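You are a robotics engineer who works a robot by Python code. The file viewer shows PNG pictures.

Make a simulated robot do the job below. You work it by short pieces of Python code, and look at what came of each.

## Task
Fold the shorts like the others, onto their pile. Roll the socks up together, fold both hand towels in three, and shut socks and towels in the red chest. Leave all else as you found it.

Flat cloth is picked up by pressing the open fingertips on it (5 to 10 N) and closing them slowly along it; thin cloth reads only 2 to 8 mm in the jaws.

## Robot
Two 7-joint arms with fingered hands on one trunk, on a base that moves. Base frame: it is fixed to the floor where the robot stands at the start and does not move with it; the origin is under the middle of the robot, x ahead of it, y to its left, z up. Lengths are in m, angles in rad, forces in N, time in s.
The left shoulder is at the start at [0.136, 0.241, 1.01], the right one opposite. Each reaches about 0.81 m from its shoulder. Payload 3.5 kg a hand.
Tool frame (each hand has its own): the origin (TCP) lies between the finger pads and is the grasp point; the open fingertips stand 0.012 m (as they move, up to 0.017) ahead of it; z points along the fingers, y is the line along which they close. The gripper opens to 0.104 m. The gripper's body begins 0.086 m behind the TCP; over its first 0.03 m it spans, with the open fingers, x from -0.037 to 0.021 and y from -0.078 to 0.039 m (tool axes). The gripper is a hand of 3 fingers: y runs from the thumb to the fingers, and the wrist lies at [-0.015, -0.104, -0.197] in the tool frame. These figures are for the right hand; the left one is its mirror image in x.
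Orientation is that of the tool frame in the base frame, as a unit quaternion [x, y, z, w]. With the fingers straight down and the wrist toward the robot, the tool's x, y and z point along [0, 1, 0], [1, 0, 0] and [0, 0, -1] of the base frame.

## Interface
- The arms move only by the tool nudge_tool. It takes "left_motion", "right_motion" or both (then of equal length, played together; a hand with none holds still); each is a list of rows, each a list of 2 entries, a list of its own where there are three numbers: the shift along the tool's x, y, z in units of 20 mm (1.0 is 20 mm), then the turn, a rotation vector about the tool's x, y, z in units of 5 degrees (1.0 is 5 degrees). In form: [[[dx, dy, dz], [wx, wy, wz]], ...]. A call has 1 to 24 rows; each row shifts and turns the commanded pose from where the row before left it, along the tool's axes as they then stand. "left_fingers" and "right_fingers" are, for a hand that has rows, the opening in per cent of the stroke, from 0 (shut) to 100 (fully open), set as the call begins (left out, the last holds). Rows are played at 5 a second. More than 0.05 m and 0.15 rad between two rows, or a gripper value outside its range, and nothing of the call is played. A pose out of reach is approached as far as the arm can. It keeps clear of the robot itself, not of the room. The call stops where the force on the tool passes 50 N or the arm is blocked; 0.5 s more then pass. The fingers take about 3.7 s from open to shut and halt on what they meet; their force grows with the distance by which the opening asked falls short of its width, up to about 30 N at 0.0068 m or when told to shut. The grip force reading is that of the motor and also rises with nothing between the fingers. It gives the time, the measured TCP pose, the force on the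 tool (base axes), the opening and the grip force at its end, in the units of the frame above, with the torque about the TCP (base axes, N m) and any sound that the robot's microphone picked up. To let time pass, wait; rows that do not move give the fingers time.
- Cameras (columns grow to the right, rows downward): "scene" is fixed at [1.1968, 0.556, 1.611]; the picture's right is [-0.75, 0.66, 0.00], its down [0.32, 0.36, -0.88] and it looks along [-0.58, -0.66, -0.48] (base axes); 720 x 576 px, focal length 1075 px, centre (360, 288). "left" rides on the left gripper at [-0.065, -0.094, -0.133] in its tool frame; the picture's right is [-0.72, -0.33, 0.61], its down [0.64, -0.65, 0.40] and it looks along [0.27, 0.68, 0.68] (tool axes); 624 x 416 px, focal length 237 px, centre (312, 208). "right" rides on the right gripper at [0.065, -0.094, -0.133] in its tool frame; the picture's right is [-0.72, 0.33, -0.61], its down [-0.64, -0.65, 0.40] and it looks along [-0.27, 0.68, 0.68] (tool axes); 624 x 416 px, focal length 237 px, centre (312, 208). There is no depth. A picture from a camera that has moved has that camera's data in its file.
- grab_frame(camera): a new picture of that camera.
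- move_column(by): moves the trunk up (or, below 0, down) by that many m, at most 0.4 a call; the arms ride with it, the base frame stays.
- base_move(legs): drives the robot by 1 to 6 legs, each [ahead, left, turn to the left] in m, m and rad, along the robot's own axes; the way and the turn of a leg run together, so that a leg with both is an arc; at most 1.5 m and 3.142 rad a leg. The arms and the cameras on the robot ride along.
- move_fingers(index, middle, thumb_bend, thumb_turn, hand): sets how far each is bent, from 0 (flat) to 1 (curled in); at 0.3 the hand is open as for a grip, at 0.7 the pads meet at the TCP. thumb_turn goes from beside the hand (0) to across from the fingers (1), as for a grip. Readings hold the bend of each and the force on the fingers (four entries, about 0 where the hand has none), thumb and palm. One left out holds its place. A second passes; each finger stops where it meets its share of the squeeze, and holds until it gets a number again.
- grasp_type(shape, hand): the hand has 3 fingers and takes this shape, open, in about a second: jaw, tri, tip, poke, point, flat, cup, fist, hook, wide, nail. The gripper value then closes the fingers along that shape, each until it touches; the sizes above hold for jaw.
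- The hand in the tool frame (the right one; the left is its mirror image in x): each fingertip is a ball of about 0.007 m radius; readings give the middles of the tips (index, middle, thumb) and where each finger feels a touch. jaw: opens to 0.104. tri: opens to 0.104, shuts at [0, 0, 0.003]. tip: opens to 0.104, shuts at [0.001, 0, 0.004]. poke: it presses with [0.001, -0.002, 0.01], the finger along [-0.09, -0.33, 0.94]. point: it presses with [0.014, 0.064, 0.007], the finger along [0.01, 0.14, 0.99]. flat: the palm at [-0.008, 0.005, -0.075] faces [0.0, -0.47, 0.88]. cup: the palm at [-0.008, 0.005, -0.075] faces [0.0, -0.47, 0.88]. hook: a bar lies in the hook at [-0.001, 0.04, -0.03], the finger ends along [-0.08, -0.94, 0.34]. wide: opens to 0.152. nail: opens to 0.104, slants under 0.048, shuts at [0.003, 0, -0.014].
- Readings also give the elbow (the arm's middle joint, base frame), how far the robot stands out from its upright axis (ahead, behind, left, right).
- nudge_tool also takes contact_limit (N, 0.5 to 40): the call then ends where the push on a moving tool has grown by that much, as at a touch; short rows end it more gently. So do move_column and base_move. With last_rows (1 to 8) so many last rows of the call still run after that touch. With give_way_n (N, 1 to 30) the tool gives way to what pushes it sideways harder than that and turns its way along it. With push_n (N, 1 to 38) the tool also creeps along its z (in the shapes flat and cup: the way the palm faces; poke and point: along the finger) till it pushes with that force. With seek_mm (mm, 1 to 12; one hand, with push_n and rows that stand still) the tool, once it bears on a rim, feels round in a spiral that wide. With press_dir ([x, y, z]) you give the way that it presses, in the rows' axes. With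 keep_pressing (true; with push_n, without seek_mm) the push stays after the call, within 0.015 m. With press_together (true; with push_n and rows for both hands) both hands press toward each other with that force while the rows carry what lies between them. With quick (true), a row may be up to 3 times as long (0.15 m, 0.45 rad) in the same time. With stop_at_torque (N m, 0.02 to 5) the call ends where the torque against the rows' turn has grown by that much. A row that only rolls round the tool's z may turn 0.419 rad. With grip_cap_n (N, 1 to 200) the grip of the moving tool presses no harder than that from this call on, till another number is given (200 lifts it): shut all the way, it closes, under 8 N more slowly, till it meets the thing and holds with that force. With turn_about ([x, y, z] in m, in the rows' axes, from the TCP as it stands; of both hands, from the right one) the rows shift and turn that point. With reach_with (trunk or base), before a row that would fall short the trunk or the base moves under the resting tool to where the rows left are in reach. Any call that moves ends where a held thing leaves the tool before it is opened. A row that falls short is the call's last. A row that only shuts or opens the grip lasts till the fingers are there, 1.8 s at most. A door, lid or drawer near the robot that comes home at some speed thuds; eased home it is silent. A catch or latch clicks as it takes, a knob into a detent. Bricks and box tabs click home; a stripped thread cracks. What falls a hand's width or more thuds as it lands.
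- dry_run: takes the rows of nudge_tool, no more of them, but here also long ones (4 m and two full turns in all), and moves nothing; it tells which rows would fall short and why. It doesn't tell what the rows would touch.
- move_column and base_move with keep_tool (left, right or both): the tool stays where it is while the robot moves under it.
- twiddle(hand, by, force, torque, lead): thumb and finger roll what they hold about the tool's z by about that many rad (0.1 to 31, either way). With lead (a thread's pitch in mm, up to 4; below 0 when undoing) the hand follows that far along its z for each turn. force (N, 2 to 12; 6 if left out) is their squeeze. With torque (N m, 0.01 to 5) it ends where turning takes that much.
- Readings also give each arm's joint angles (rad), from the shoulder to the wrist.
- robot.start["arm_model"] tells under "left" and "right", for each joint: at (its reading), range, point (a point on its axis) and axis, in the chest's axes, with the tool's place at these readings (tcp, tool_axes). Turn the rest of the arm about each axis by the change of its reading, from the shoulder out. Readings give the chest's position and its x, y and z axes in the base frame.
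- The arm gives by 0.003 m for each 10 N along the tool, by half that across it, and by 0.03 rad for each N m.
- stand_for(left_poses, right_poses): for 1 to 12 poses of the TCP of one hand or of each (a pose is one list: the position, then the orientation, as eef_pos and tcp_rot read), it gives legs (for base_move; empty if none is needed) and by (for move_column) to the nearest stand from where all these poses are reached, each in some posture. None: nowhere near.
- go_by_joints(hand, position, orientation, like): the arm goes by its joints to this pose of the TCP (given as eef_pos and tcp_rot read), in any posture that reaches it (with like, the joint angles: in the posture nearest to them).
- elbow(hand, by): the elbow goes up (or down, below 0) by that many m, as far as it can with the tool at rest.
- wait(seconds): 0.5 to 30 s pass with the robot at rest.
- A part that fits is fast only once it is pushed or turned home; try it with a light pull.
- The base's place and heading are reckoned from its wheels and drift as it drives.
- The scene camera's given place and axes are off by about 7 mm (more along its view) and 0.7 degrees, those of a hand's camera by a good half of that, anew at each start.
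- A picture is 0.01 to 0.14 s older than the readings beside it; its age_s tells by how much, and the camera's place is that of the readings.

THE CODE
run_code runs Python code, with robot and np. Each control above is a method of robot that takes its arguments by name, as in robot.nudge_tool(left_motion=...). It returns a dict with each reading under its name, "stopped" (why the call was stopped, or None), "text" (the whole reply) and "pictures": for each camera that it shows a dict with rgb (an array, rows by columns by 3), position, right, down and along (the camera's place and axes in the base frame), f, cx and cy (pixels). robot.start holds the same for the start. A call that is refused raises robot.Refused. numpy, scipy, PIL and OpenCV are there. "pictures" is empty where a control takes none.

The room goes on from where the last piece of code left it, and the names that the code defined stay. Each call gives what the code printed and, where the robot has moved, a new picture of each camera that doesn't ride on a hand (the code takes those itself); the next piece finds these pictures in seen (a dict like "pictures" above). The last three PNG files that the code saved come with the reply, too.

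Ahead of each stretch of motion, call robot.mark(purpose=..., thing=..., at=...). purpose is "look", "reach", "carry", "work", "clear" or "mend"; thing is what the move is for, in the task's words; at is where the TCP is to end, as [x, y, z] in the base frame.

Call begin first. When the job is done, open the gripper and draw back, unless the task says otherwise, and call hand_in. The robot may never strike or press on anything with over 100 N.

Request:
begin()

```text
The code runs in /workdir/runs/start0.
t: 0.0
left_eef_pos: [0.5508, 0.0631, 1.1782]
left_tcp_rot: [0.707, 0.707, 0.001, -0.001]
left_ft_force: [0.0, 0.0, 0.0]
left_wrist_torque: [0.0, 0.0, 0.0]
left_finger_gap: 0.1037
left_grasp_force: 0.0
left_shape: jaw
left_bend: [0.3, 0.3, 0.3, 0.97]
left_finger forces: [0.1, 0.1, 0.1, 0.1, 0.1, 0.1]
left_fingertips: [[-0.0062, 0.0582, 0.0031], [0.011, 0.0596, 0.0037], [0.0, -0.0588, 0.0024]]
left_joint angles: [2.707, 0.262, -1.464, 1.237, 1.669, -1.761, 0.991]
left_elbow: [0.341, 0.291, 1.228]
right_eef_pos: [0.4207, -0.3202, 1.1896]
right_tcp_rot: [0.708, 0.707, 0.0, 0.001]
right_ft_force: [0.0, 0.0, 0.0]
right_wrist_torque: [0.0, 0.0, 0.0]
right_finger_gap: 0.1037
right_grasp_force: 0.0
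right_shape: jaw
right_bend: [0.3, 0.3, 0.3, 0.97]
right_finger forces: [0.1, 0.1, 0.0, 0.0, 0.0, 0.1]
right_fingertips: [[0.0062, 0.0581, 0.0029], [-0.0107, 0.0595, 0.004], [0.0001, -0.059, 0.0029]]
right_joint angles: [2.902, 1.023, -1.4, 1.695, -1.312, 2.011, -2.396]
right_elbow: [0.23, -0.483, 1.165]
trunk travel left (down, up): [-0.111, 0.643]
robot x, y, heading: [0.0009, 0.0004, -0.002]
stands out: [0.63, 0.24, 0.36, 0.55]
chest position: [0.1173, 0.0, 1.0169]
chest axes: [[0.9455, 0.0, -0.3257], [0.0, 1.0, 0.0], [0.3257, 0.0, 0.9455]]
at 0 s; pictures: scene
```

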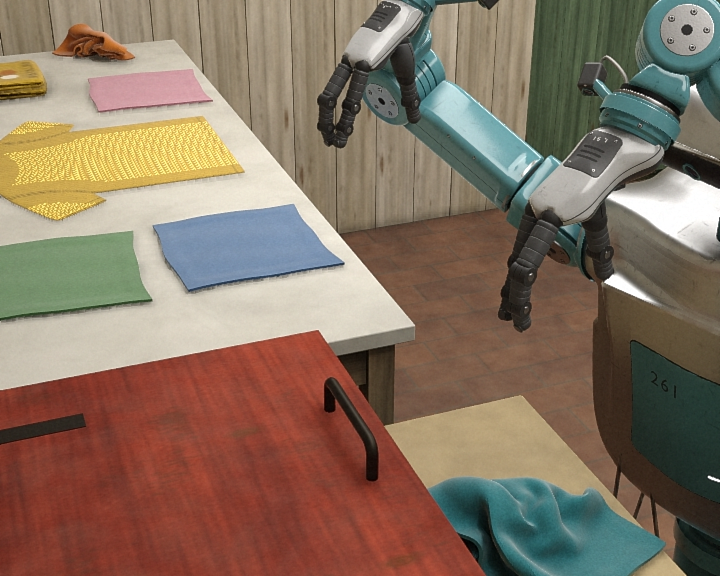

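```python
from PIL import Image
import json
print(robot.start.keys())
def save(p,name,scale=1):
    im=Image.fromarray(p['rgb'])
    if scale!=1: im=im.resize((int(im.width*scale),int(im.height*scale)),Image.LANCZOS)
    im.save(name)
P={}
for c in ['scene','left','right']:
    r=robot.grab_frame(camera=c)
    P[c]=r['pictures'][c]
    save(P[c],c+'.png',2)
    print({k:v for k,v in P[c].items() if k!='rgb'})
print(robot.start['arm_model'])
print(r.keys())
```

```text
dict_keys(['stopped', 'text', 't', 'left_eef_pos', 'left_tcp_rot', 'left_ft_force', 'left_wrist_torque', 'left_finger_gap', 'left_grasp_force', 'left_shape', 'left_bend', 'left_finger forces', 'left_fingertips', 'left_joint angles', 'left_elbow', 'right_eef_pos', 'right_tcp_rot', 'right_ft_force', 'right_wrist_torque', 'right_finger_gap', 'right_grasp_force', 'right_shape', 'right_bend', 'right_finger forces', 'right_fingertips', 'right_joint angles', 'right_elbow', 'trunk travel left (down, up)', 'robot x, y, heading', 'stands out', 'chest position', 'chest axes', 'pictures', 'arm_model'])
{'position': array([1.1968, 0.556 , 1.611 ]), 'right': array([-0.754 ,  0.6569,  0.    ]), 'down': array([ 0.317 ,  0.3638, -0.8759]), 'along': array([-0.5754, -0.6604, -0.4826]), 'f': 1074.8, 'cx': 360.0, 'cy': 288.0, 'age_s': 0.03}
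{'position': array([ 0.4566, -0.0014,  1.3108]), 'right': array([-0.3245, -0.7185, -0.6153]), 'down': array([-0.6536,  0.6405, -0.4032]), 'along': array([ 0.6838,  0.2713, -0.6774]), 'f': 236.9, 'cx': 312.0, 'cy': 208.0, 'age_s': 0.044}
{'position': array([ 0.3264, -0.2549,  1.3217]), 'right': array([ 0.3246, -0.7184,  0.6152]), 'down': array([-0.6512, -0.6416, -0.4054]), 'along': array([ 0.6859, -0.269 , -0.6761]), 'f': 236.9, 'cx': 312.0, 'cy': 208.0, 'age_s': 0.045}
{'left': {'at': [2.70631, 0.26128, -1.46433, 1.23691, 1.66853, -1.76069, 0.99205], 'range': [[-1.15192, 2.96706], [-0.40143, 2.56563], [-2.56563, 2.56563], [0.03491, 2.51327], [-2.86234, 2.86234], [-2.00713, 2.00713], [-3.00197, 3.00197]], 'point': [[0.02, 0.1735, 0.0], [0.02, 0.2405, 0.0], [0.0569, 0.2639, 0.0793], [0.1432, 0.2908, 0.2722], [0.1671, 0.2336, 0.3423], [0.1945, 0.0778, 0.4463], [0.24, 0.0779, 0.4155]], 'axis': [[0.0, -1.0, 0.0], [-0.9067, 0.0, 0.4217], [-0.4074, -0.2583, -0.876], [0.9132, -0.1027, -0.3944], [-0.1448, 0.8229, -0.5494], [-0.4683, -0.5461, -0.6946], [-0.8286, -0.0014, 0.5598]], 'slides': [False, False, False, False, False, False, False], 'tcp': [0.3573, 0.063, 0.2937], 'tool_axes': [[-0.0007, 1.0, 0.0016], [0.9458, 0.0001, 0.3249], [0.3249, 0.0017, -0.9458]]}, 'right': {'at': [2.90178, 1.02329, -1.40028, 1.69419, -1.31179, 2.00975, -2.39704], 'range': [[-1.15192, 2.96706], [-0.40143, 2.56563], [-2.56563, 2.56563], [0.03491, 2.51327], [-2.86234, 2.86234], [-2.00713, 2.00713], [-3.00197, 3.00197]], 'point': [[0.02, -0.1735, 0.0], [0.02, -0.2405, 0.0], [0.0312, -0.3178, 0.0458], [0.0583, -0.4833, 0.1772], [0.0637, -0.4511, 0.2649], [0.0674, -0.3348, 0.4142], [0.1131, -0.335, 0.3836]], 'axis': [[0.0, -1.0, 0.0], [0.9714, 0.0, -0.2376], [0.1237, -0.8538, 0.5057], [-0.9917, -0.0884,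 0.0934], [0.0195, 0.6142, 0.7889], [-0.3768, 0.7355, -0.5632], [0.83, -0.002, -0.5578]], 'slides': [False, False, False, False, False, False, False], 'tcp': [0.2307, -0.3202, 0.262], 'tool_axes': [[0.0017, 1.0, -0.001], [0.945, -0.0012, 0.3272], [0.3272, -0.0015, -0.945]]}}
dict_keys(['stopped', 'text', 'taken', 'pictures'])
at 0 s; pictures: scene.png, left.png, right.png
```

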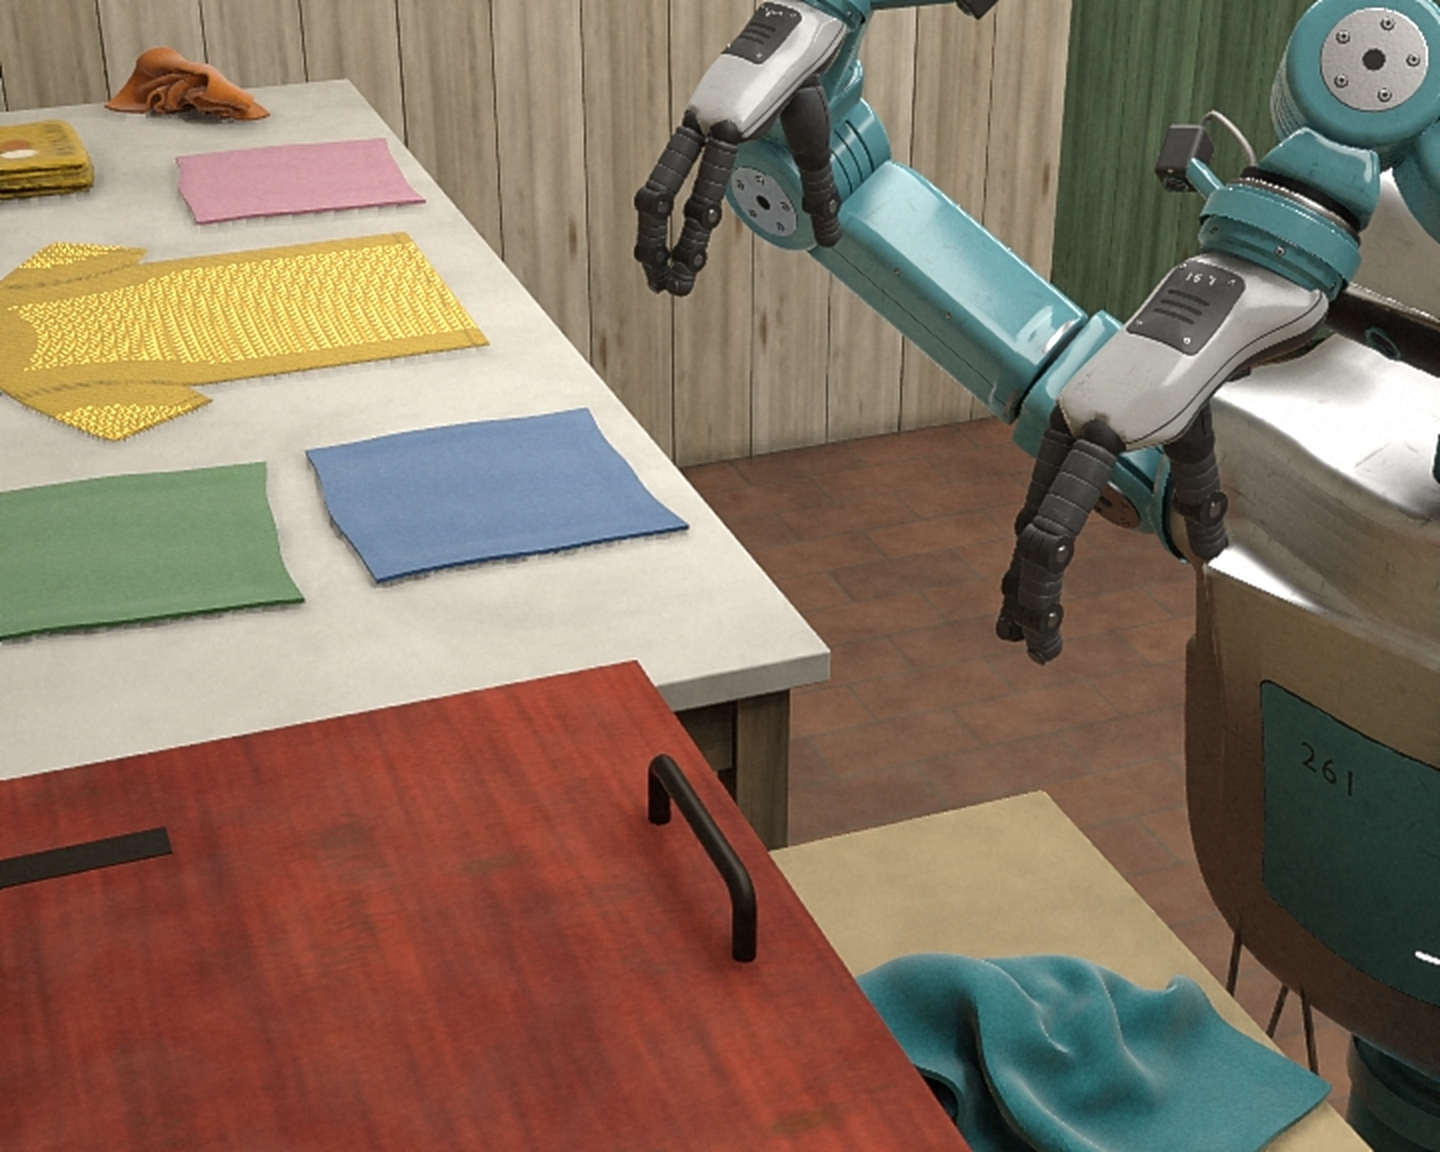

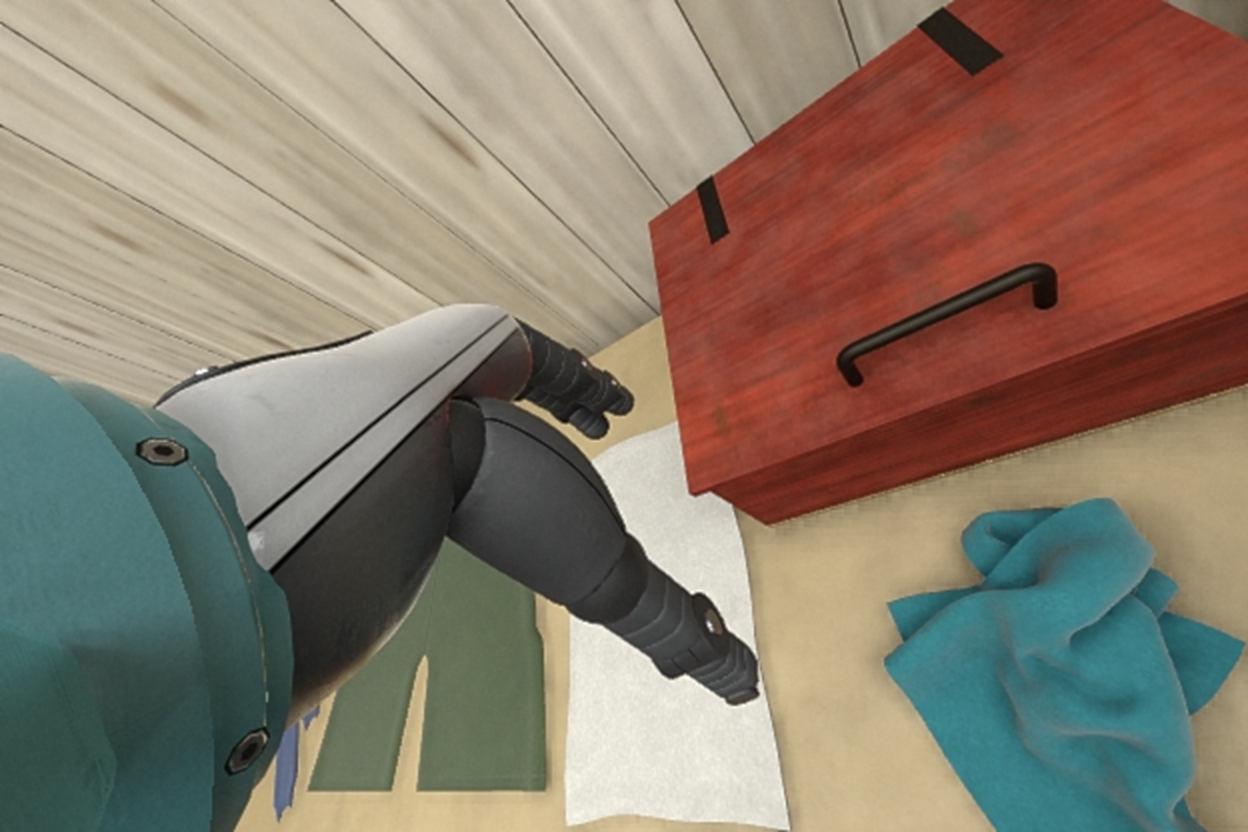

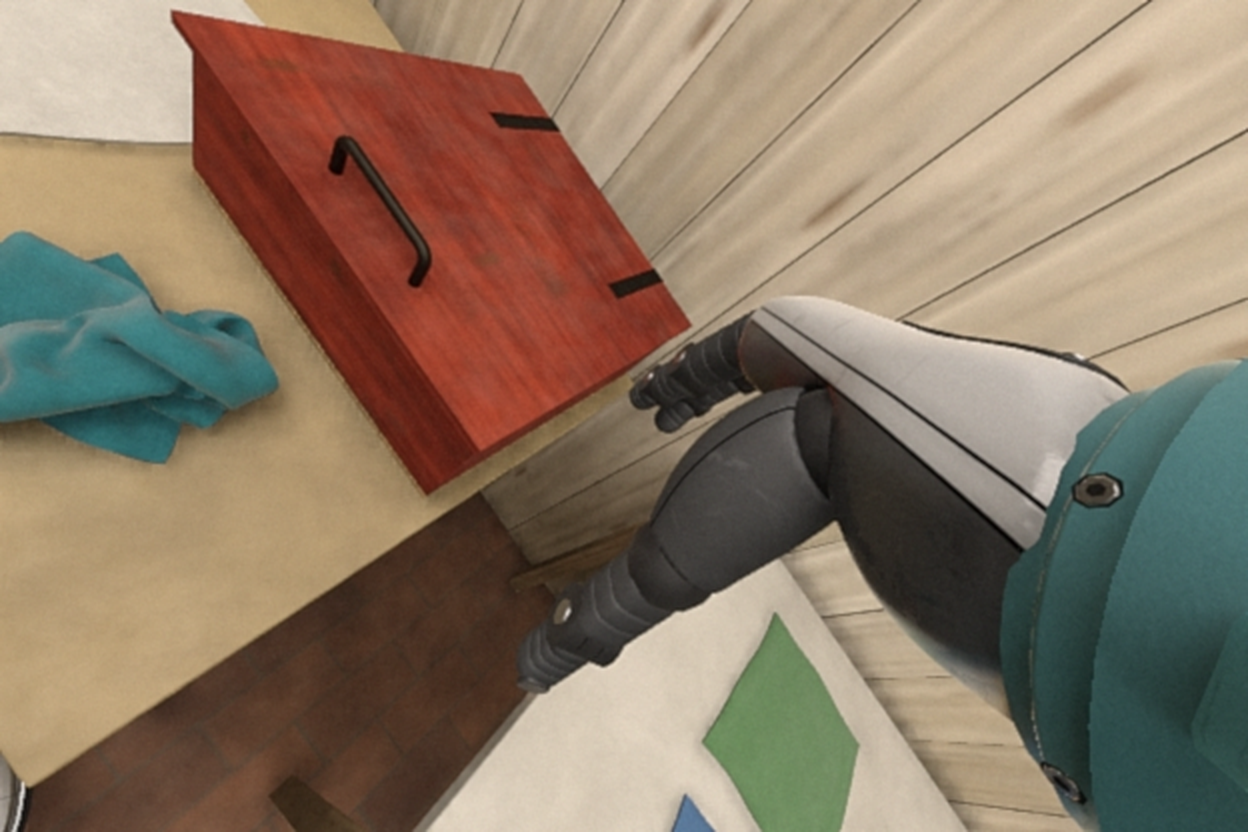

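```python
import cv2
from scipy.spatial.transform import Rotation as Rot
np.set_printoptions(precision=4,suppress=True,linewidth=150)
def ray(p,u,v):
    d=p['along']+p['right']*(u-p['cx'])/p['f']+p['down']*(v-p['cy'])/p['f']
    return np.array(p['position']),d/np.linalg.norm(d)
def tri(*obs):
    A=np.zeros((3,3));b=np.zeros(3);rs=[]
    for p,u,v in obs:
        o,d=ray(p,u,v);M=np.eye(3)-np.outer(d,d);A+=M;b+=M@o;rs.append((o,M))
    x=np.linalg.solve(A,b)
    return x,[round(float(np.linalg.norm(M@(x-o))),4) for o,M in rs]
def onz(p,u,v,z):
    o,d=ray(p,u,v);return o+d*(z-o[2])/d[2]
def proj(p,X):
    X=np.asarray(X,float)-p['position']
    z=X@p['along']
    return np.stack([p['cx']+p['f']*(X@p['right'])/z,p['cy']+p['f']*(X@p['down'])/z],-1),z
L,R_,S=P['left'],P['right'],P['scene']
h=lambda p,u,v:(p,u/2,v/2)
print('lid FL',tri(h(L,691,494),h(R_,172,12)))
print('lid BL',tri(h(L,650,222),h(R_,520,73)))
print('lid FR',tri(h(S,637,660),h(R_,482,455)))
print('bot FL',tri(h(L,768,525),h(R_,195,168)))
print('hf L',tri(h(L,855,380),h(R_,336,168),h(S,744,955)))
print('hf R',tri(h(L,1045,300),h(R_,415,282),h(S,659,818)))
print('table corner',tri(h(R_,33,785),h(S,1044,791)))
```

```text
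lid FL (array([0.6739, 0.1086, 0.9757]), [0.0032, 0.0032])
lid BL (array([ 1.0372, -0.0216,  0.9772]), [0.0053, 0.0053])
lid FR (array([ 0.5325, -0.2909,  0.967 ]), [0.008, 0.008])
bot FL (array([0.6844, 0.1004, 0.8174]), [0.0038, 0.0038])
hf L (array([ 0.6661, -0.044 ,  0.9703]), [0.0041, 0.0061, 0.0064])
hf R (array([ 0.6256, -0.1564,  0.9709]), [0.0034, 0.006, 0.0073])
table corner (array([ 0.2513, -0.2099,  0.7846]), [0.0085, 0.0085])
at 0 s; pictures: none, as the robot has not moved
```

```python
def ortho(p,z,x0,x1,y0,y1,res=0.002,grid=0.1,name=None,mask=None):
    xs=np.arange(x1,x0,-res);ys=np.arange(y1,y0,-res)
    X,Y=np.meshgrid(xs,ys,indexing='ij')
    uv,d=proj(p,np.stack([X,Y,np.full_like(X,z)],-1))
    uv[d<=0.01]=-100
    im=cv2.remap(p['rgb'],(uv[...,0]-0.5).astype(np.float32),(uv[...,1]-0.5).astype(np.float32),cv2.INTER_CUBIC)
    im=np.ascontiguousarray(im)
    if grid:
        ov=im.copy()
        for x in np.arange(np.ceil(x0/grid)*grid,x1,grid):
            r=int(round((x1-x)/res));cv2.line(ov,(0,r),(im.shape[1],r),(255,255,0),1)
        for y in np.arange(np.ceil(y0/grid)*grid,y1,grid):
            c=int(round((y1-y)/res));cv2.line(ov,(c,0),(c,im.shape[0]),(255,255,0),1)
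        im=cv2.addWeighted(im,0.7,ov,0.3,0)
        for x in np.arange(np.ceil(x0/grid)*grid,x1,grid):
            r=int(round((x1-x)/res));cv2.putText(im,'%.2f'%x,(2,r-2),0,0.4,(255,0,255),1)
        for y in np.arange(np.ceil(y0/grid)*grid,y1,grid):
            c=int(round((y1-y)/res));cv2.putText(im,'%.2f'%y,(c+2,12),0,0.4,(255,0,255),1)
    if name: Image.fromarray(im).save(name)
    return im
ortho(L,0.81,0.0,1.6,-0.6,1.8,0.002,name='oL.png')
ortho(R_,0.81,-0.2,1.4,-1.6,0.8,0.002,name='oR.png')
ortho(S,0.78,-1.0,1.2,-2.6,0.3,0.0025,name='oS.png');
```

```text
at 0 s; pictures: oL.png, oR.png, oS.png
```

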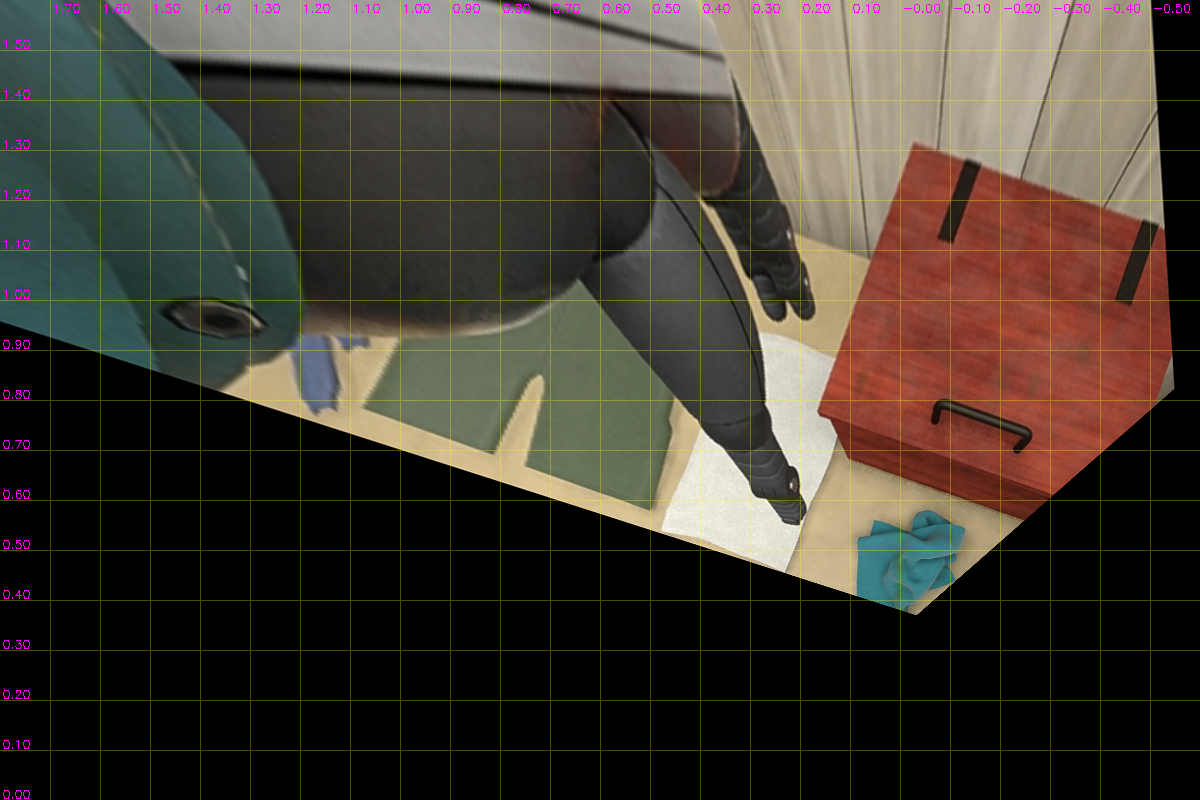

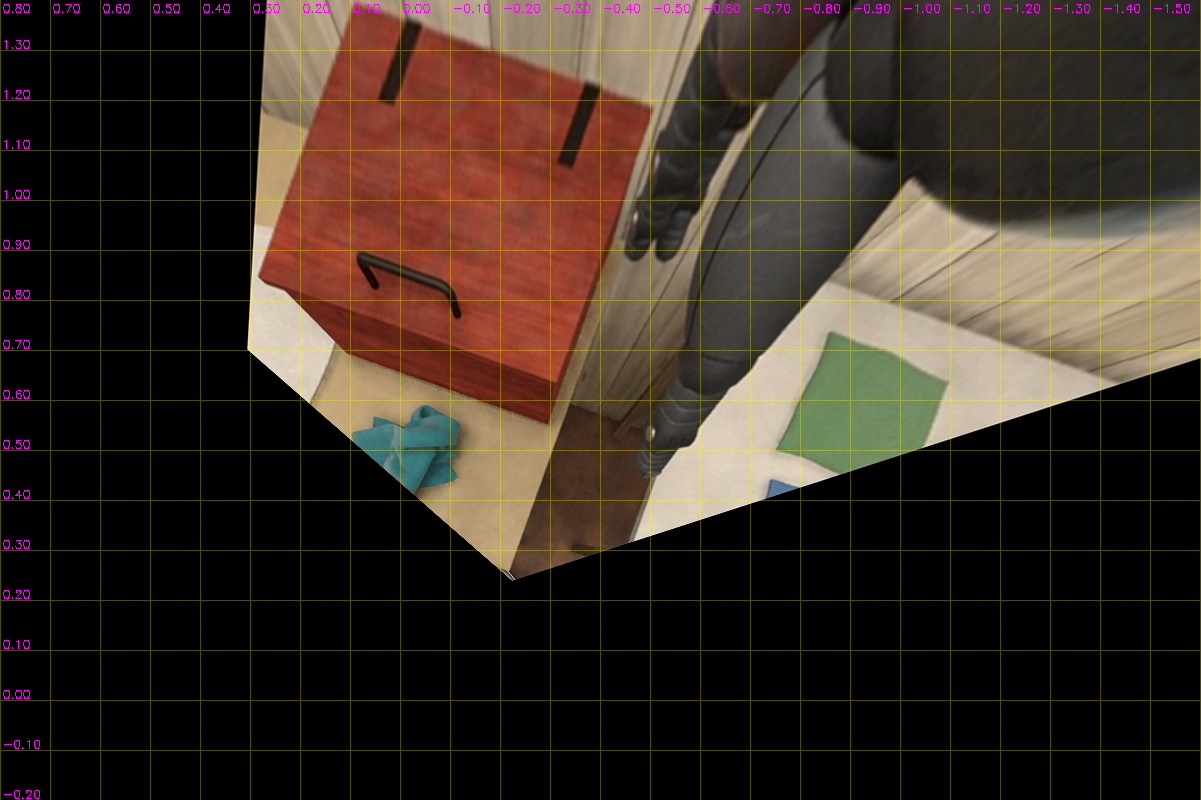

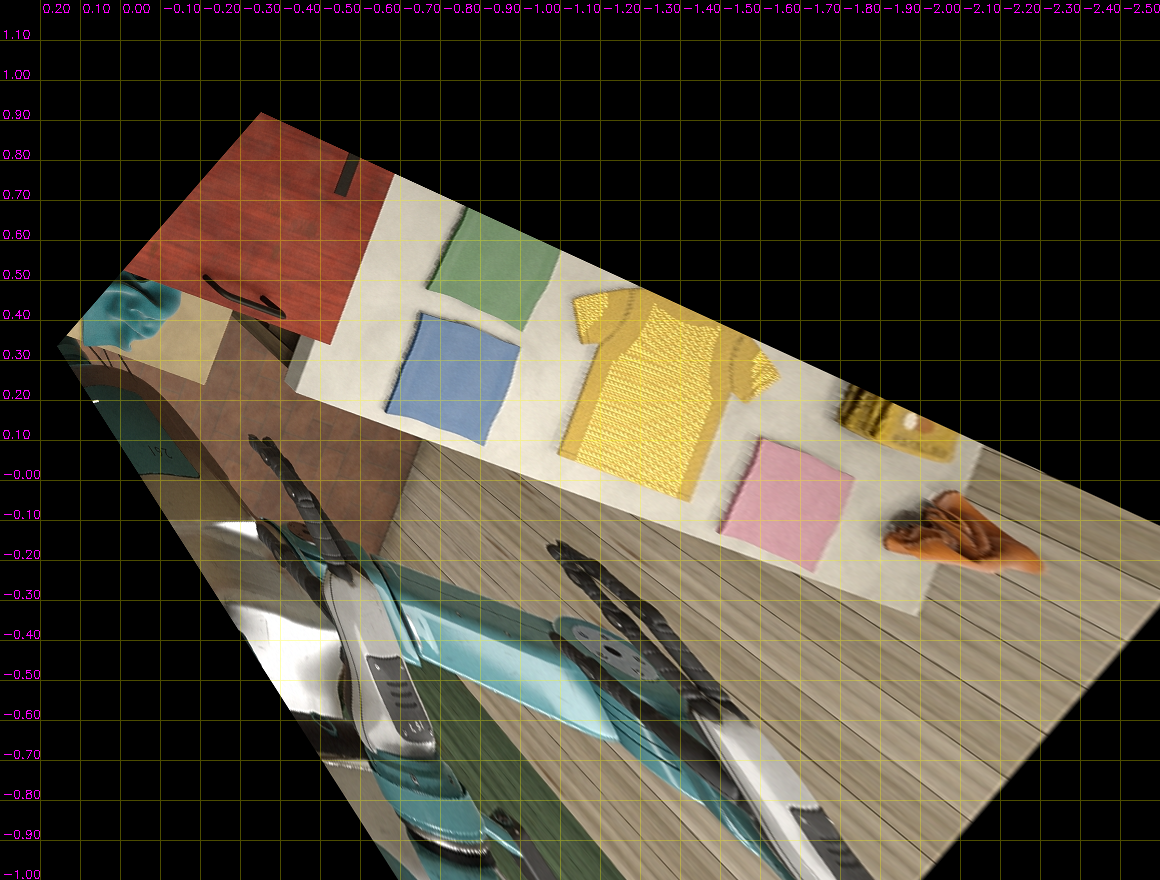

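```python
TH=np.radians(-19.6)
RT=Rot.from_euler('z',TH).as_matrix()   # table frame -> base
def T2B(p): return RT@np.asarray(p,float)
def B2T(p): return RT.T@np.asarray(p,float)
def camT(p):
    q=dict(p)
    for k in ['position','right','down','along']: q[k]=B2T(p[k])
    return q
ST=dict(robot.start)
def upd(r):
    for k,v in r.items():
        if k not in('pictures','text'): ST[k]=v
    return r
def pose(hd):
    return B2T(ST[hd+'_eef_pos']), RT.T@Rot.from_quat(ST[hd+'_tcp_rot']).as_matrix()
def status(hands=('left','right')):
    print('t',ST['t'],'stopped',ST['stopped'])
    for hd in hands:
        p,Rm=pose(hd)
        print(hd,'p',p,'y',Rm[:,1].round(2),'z',Rm[:,2].round(2),'F',B2T(ST[hd+'_ft_force']).round(1),'gap',ST[hd+'_finger_gap'],'gf',ST[hd+'_grasp_force'],'elb',B2T(ST[hd+'_elbow']).round(2),'q',np.round(ST[hd+'_joint angles'],2))
    b=ST['robot x, y, heading']
    print('base',B2T([b[0],b[1],0])[:2],round(b[2]-TH,3),'chest',B2T(ST['chest position']),'out',ST['stands out'],'travel',ST['trunk travel left (down, up)'])
PICS={}
def snap(tag,cams=('left','right'),scale=2,sv=True):
    out=[]
    for c in cams:
        p=camT(robot.grab_frame(camera=c)['pictures'][c]);PICS[tag+'_'+c[0]]=p
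        if sv: save(p,f'{tag}_{c[0]}.png',scale)
        out.append(p)
    return out
for c in P: PICS['s0_'+c[0]]=camT(P[c])
robot.mark(purpose='look',thing='shorts and their pile',at=list(np.array(ST['left_eef_pos'])+[0,0,0.2]))
r=upd(robot.move_column(by=0.2));print(r['text'])
status()
snap('s1');
```

```text
t: 2.9
left_eef_pos: [0.5509, 0.0631, 1.377]
left_tcp_rot: [0.708, 0.707, -0.001, 0.0]
left_ft_force: [-0.1, -0.5, 0.7]
left_wrist_torque: [0.07, 0.05, 0.04]
left_finger_gap: 0.1037
left_grasp_force: 0.1
left_shape: jaw
left_bend: [0.3, 0.3, 0.3, 0.97]
left_finger forces: [0.1, 0.0, 0.0, 0.1, 0.0, 0.0]
left_fingertips: [[-0.0062, 0.0582, 0.0031], [0.011, 0.0596, 0.0037], [0.0, -0.0588, 0.0024]]
left_joint angles: [2.183, 0.03, -0.923, 0.867, 1.011, -1.934, 0.681]
left_elbow: [0.32, 0.227, 1.374]
right_eef_pos: [0.421, -0.3201, 1.3885]
right_tcp_rot: [0.708, 0.707, 0.0, 0.0]
right_ft_force: [0.1, 0.4, -0.3]
right_wrist_torque: [-0.04, -0.01, -0.02]
right_finger_gap: 0.1037
right_grasp_force: 0.0
right_shape: jaw
right_bend: [0.3, 0.3, 0.3, 0.97]
right_finger forces: [0.0, 0.0, 0.0, 0.0, 0.1, 0.0]
right_fingertips: [[0.0062, 0.0581, 0.0029], [-0.0107, 0.0595, 0.004], [0.0001, -0.059, 0.0029]]
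right_joint angles: [2.409, 0.906, -1.196, 1.525, -1.543, 2.005, -2.506]
right_elbow: [0.211, -0.461, 1.359]
trunk travel left (down, up): [-0.311, 0.443]
robot x, y, heading: [0.001, 0.0004, -0.002]
stands out: [0.63, 0.24, 0.31, 0.53]
chest position: [0.0428, -0.0, 1.2174]
chest axes: [[0.993, 0.0, -0.1185], [0.0, 1.0, 0.0], [0.1185, 0.0, 0.993]]
t 2.9 stopped None
left p [0.4978 0.2442 1.377 ] y [ 0.94  0.33 -0.  ] z [-0. -0. -1.] F [ 0.1 -0.5  0.7] gap 0.1037 gf 0.1 elb [0.23 0.32 1.37] q [ 2.18  0.03 -0.92  0.87  1.01 -1.93  0.68]
right p [ 0.504  -0.1603  1.3885] y [0.94 0.33 0.  ] z [ 0.  0. -1.] F [-0.   0.4 -0.3] gap 0.1037 gf 0.0 elb [ 0.35 -0.36  1.36] q [ 2.41  0.91 -1.2   1.52 -1.54  2.   -2.51]
base [0.0008 0.0007] 0.34 chest [0.0403 0.0144 1.2174] out [0.63, 0.24, 0.31, 0.53] travel [-0.311, 0.443]
at 3 s; pictures: scene, s1_l.png, s1_r.png
```

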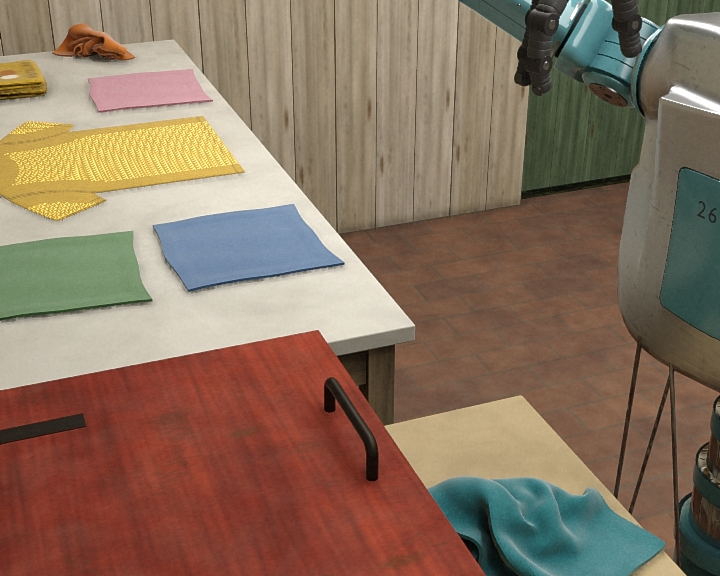

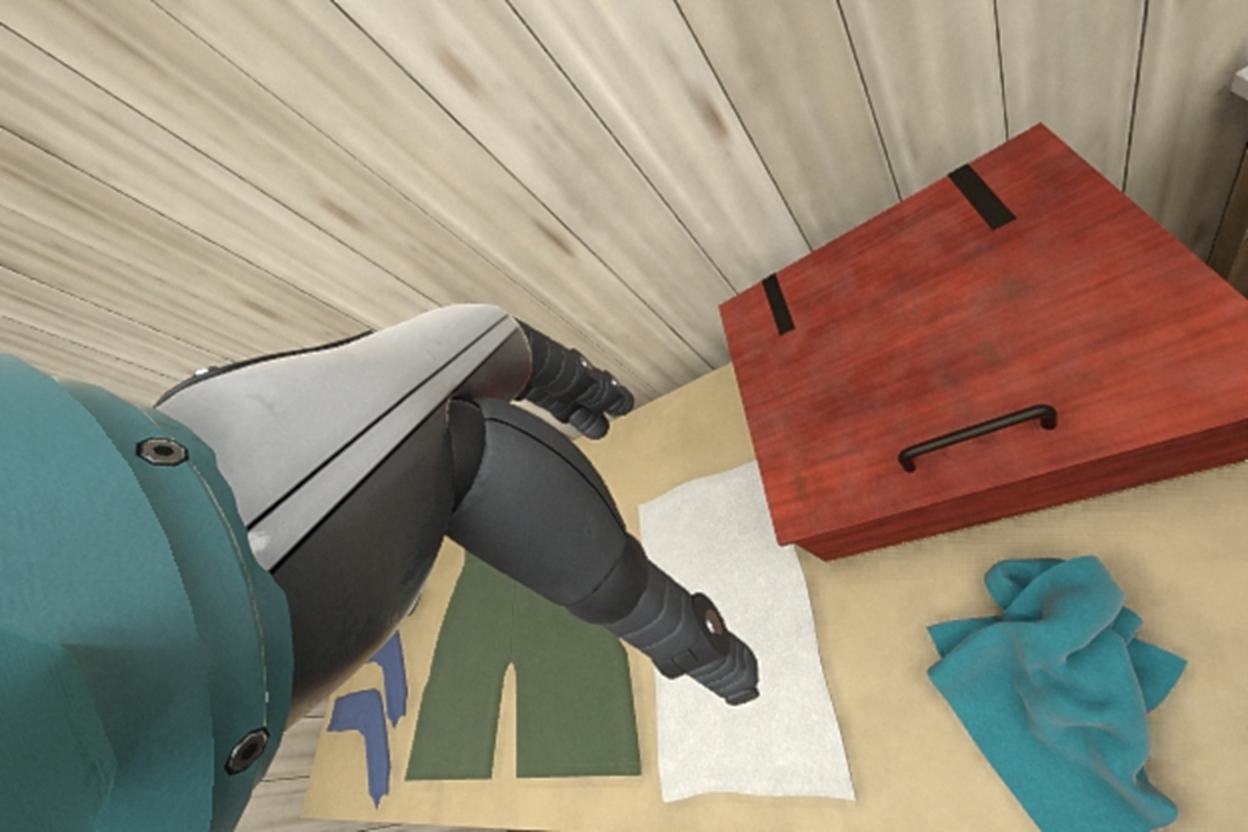

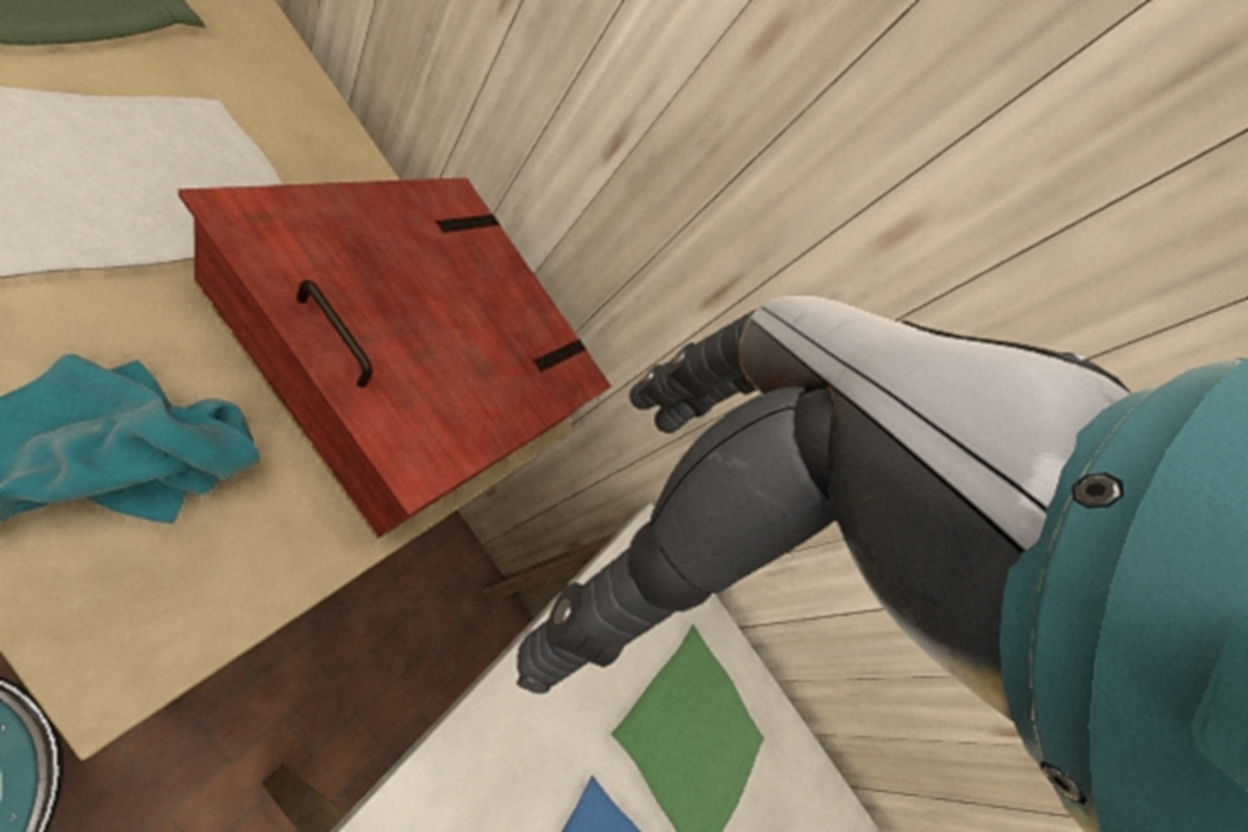

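```python
L0,L1,R0,R1=PICS['s0_l'],PICS['s1_l'],PICS['s0_r'],PICS['s1_r']
print('towel FL',tri(h(L0,567,825),h(L1,663,801)))
print('towel FR',tri(h(L0,789,829),h(L1,855,799)))
print('chest bot FL',tri(h(L0,768,525),h(L1,828,561),h(R0,195,168),h(R1,196,276)))
print('chest bot FR',tri(h(R0,427,494),h(R1,379,535)))
print('table FR',tri(h(R0,33,785),h(R1,82,759),h(PICS['s0_s'],1044,791)))
print('towel BL',tri(h(L1,639,506),h(R1,221,100)))
print('lid FL',tri(h(L0,691,494),h(R0,172,12),h(L1,781,545),h(R1,179,189)))
print('lid BL',tri(h(L0,650,222),h(R0,520,73),h(L1,719,305),h(R1,468,178)))
print('lid BR',tri(h(R0,690,325),h(L1,1041,123),h(R1,610,385)))
print('lid FR',tri(h(R0,482,455),h(R1,409,515),h(PICS['s0_s'],637,660)))
ortho(L1,0.80,0.2,1.2,-0.3,2.1,0.0016,name='oL.png');
```

```text
towel FL (array([0.3456, 0.6446, 0.7962]), [0.0006, 0.0006])
towel FR (array([0.3508, 0.3733, 0.8058]), [0.0013, 0.0013])
chest bot FL (array([0.6091, 0.3209, 0.8267]), [0.005, 0.005, 0.0045, 0.009])
chest bot FR (array([ 0.6254, -0.0889,  0.798 ]), [0.0012, 0.0012])
table FR (array([ 0.3095, -0.1141,  0.7847]), [0.0061, 0.0048, 0.0109])
towel BL (array([0.7831, 0.6171, 0.8313]), [0.0073, 0.0073])
lid FL (array([0.5981, 0.3277, 0.9787]), [0.0042, 0.0029, 0.0039, 0.0065])
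lid BL (array([0.9924, 0.3311, 0.9746]), [0.0074, 0.0038, 0.0041, 0.0079])
lid BR (array([ 0.987 , -0.0932,  0.981 ]), [0.0015, 0.0038, 0.0053])
lid FR (array([ 0.602 , -0.0956,  0.968 ]), [0.0055, 0.0055, 0.0106])
at 3 s; pictures: oL.png
```

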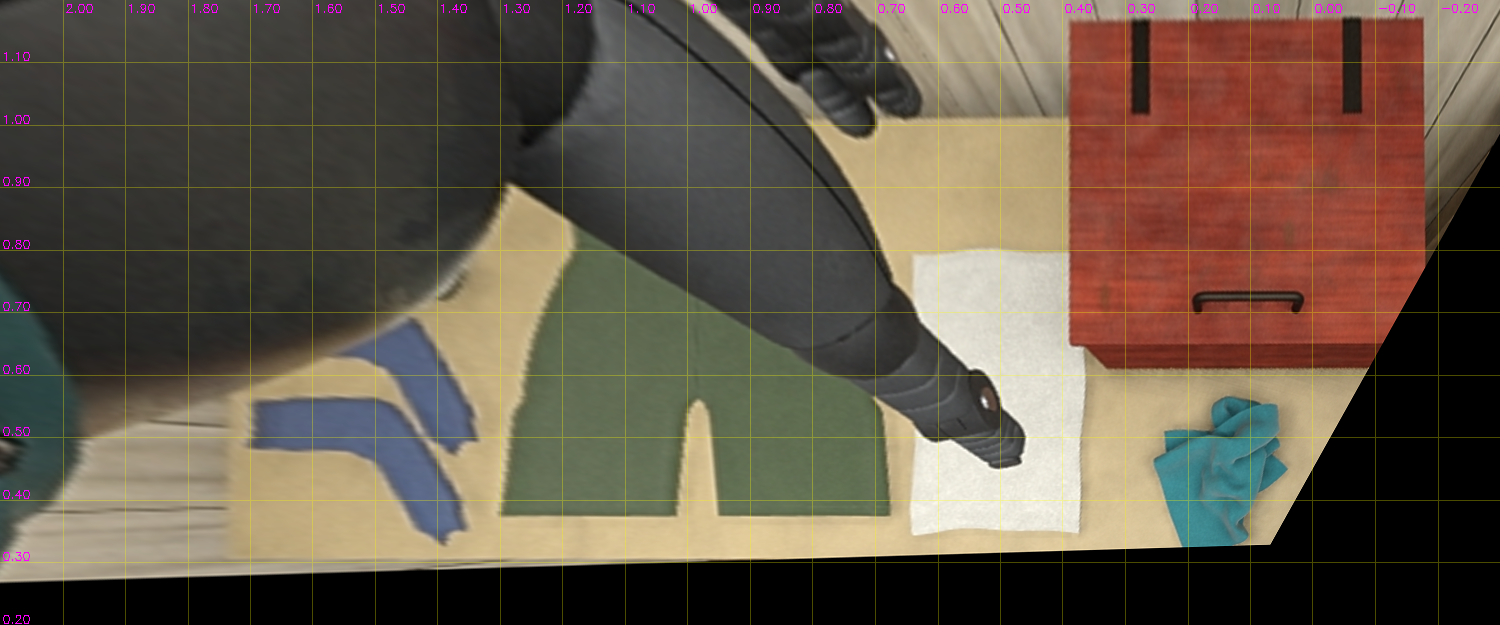

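```python
from scipy.spatial.transform import Slerp
from scipy.optimize import least_squares
AM=robot.start['arm_model']
D0=np.array([[0,1,0],[1,0,0],[0,0,-1.]]).T
def ori(yaw=0,pitch=0,roll=0):
    """yaw about world z (deg); pitch>0: fingers point toward tool y (forward); roll>0: fingers point toward tool x (left)"""
    return Rot.from_euler('z',yaw,degrees=True).as_matrix()@D0@Rot.from_euler('x',-pitch,degrees=True).as_matrix()@Rot.from_euler('y',roll,degrees=True).as_matrix()
def fk(hd,q):
    m=AM[hd];Rm=np.eye(3);t=np.zeros(3);pts=[]
    for i in range(7):
        a=np.array(m['axis'][i]);a/=np.linalg.norm(a);p=np.array(m['point'][i])
        pts.append(Rm@p+t)
        Ri=Rot.from_rotvec(a*(q[i]-m['at'][i])).as_matrix()
        t=Rm@(p-Ri@p)+t;Rm=Rm@Ri
    return Rm@np.array(m['tcp'])+t,Rm@np.array(m['tool_axes']).T,np.array(pts)
def chest():
    return B2T(ST['chest position']),RT.T@np.array(ST['chest axes']).T
cp,cR=chest()
for hd in ['left','right']:
    p,Rm,pts=fk(hd,ST[hd+'_joint angles'])
    print(cp+cR@p,pose(hd)[0],np.abs(cR@Rm-pose(hd)[1]).max(),cp+cR@pts[3],B2T(ST[hd+'_elbow']))
def ik(hd,p,Rm,q0,ch=None,w=0.003):
    cp,cR=ch if ch is not None else chest()
    pc=cR.T@(np.asarray(p)-cp);Rc=cR.T@Rm
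    rg=np.array(AM[hd]['range']);q0=np.clip(q0,rg[:,0]+0.031,rg[:,1]-0.031)
    def f(q):
        a,b,_=fk(hd,q)
        return np.r_[a-pc,0.2*Rot.from_matrix(b@Rc.T).as_rotvec(),w*(q-q0)]
    s=least_squares(f,q0,bounds=(rg[:,0]+0.03,rg[:,1]-0.03),max_nfev=60)
    a,b,pts=fk(hd,s.x)
    return s.x,np.linalg.norm(s.fun[:6]),cp+cR@pts[3]
# torso points by triangulation in the chest frame
S0=PICS['s0_s'];S1=camT(seen['scene'])
def inchest(p,cp,cR):
    q=dict(p);q['position']=cR.T@(p['position']-cp)
    for k in['right','down','along']:q[k]=cR.T@p[k]
    return q
c0=(B2T(robot.start['chest position']),RT.T@np.array(robot.start['chest axes']).T)
A=inchest(S0,*c0);B=inchest(S1,cp,cR)
print('screen TL',tri((A,631,341),(B,680,168)))
print('screen BL',tri((A,632,447),(B,660,303)))
print('ridge',tri((A,605,282),(B,661,98)))
save(S1,'s1_s.png',2)
```

```text
[0.4979 0.2441 1.3766] [0.4978 0.2442 1.377 ] 0.0018292410721502815 [0.226  0.3211 1.3734] [0.2253 0.3212 1.374 ]
[ 0.5041 -0.1604  1.3889] [ 0.504  -0.1603  1.3885] 0.0007327064806879119 [ 0.3541 -0.3637  1.3595] [ 0.3534 -0.3635  1.359 ]
screen TL (array([ 0.1046, -0.0851, -0.0829]), [0.0003, 0.0003])
screen BL (array([ 0.1351, -0.0782, -0.2573]), [0.0002, 0.0002])
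ridge (array([ 0.0959, -0.1232, -0.0073]), [0.0007, 0.0007])
at 3 s; pictures: s1_s.png
```

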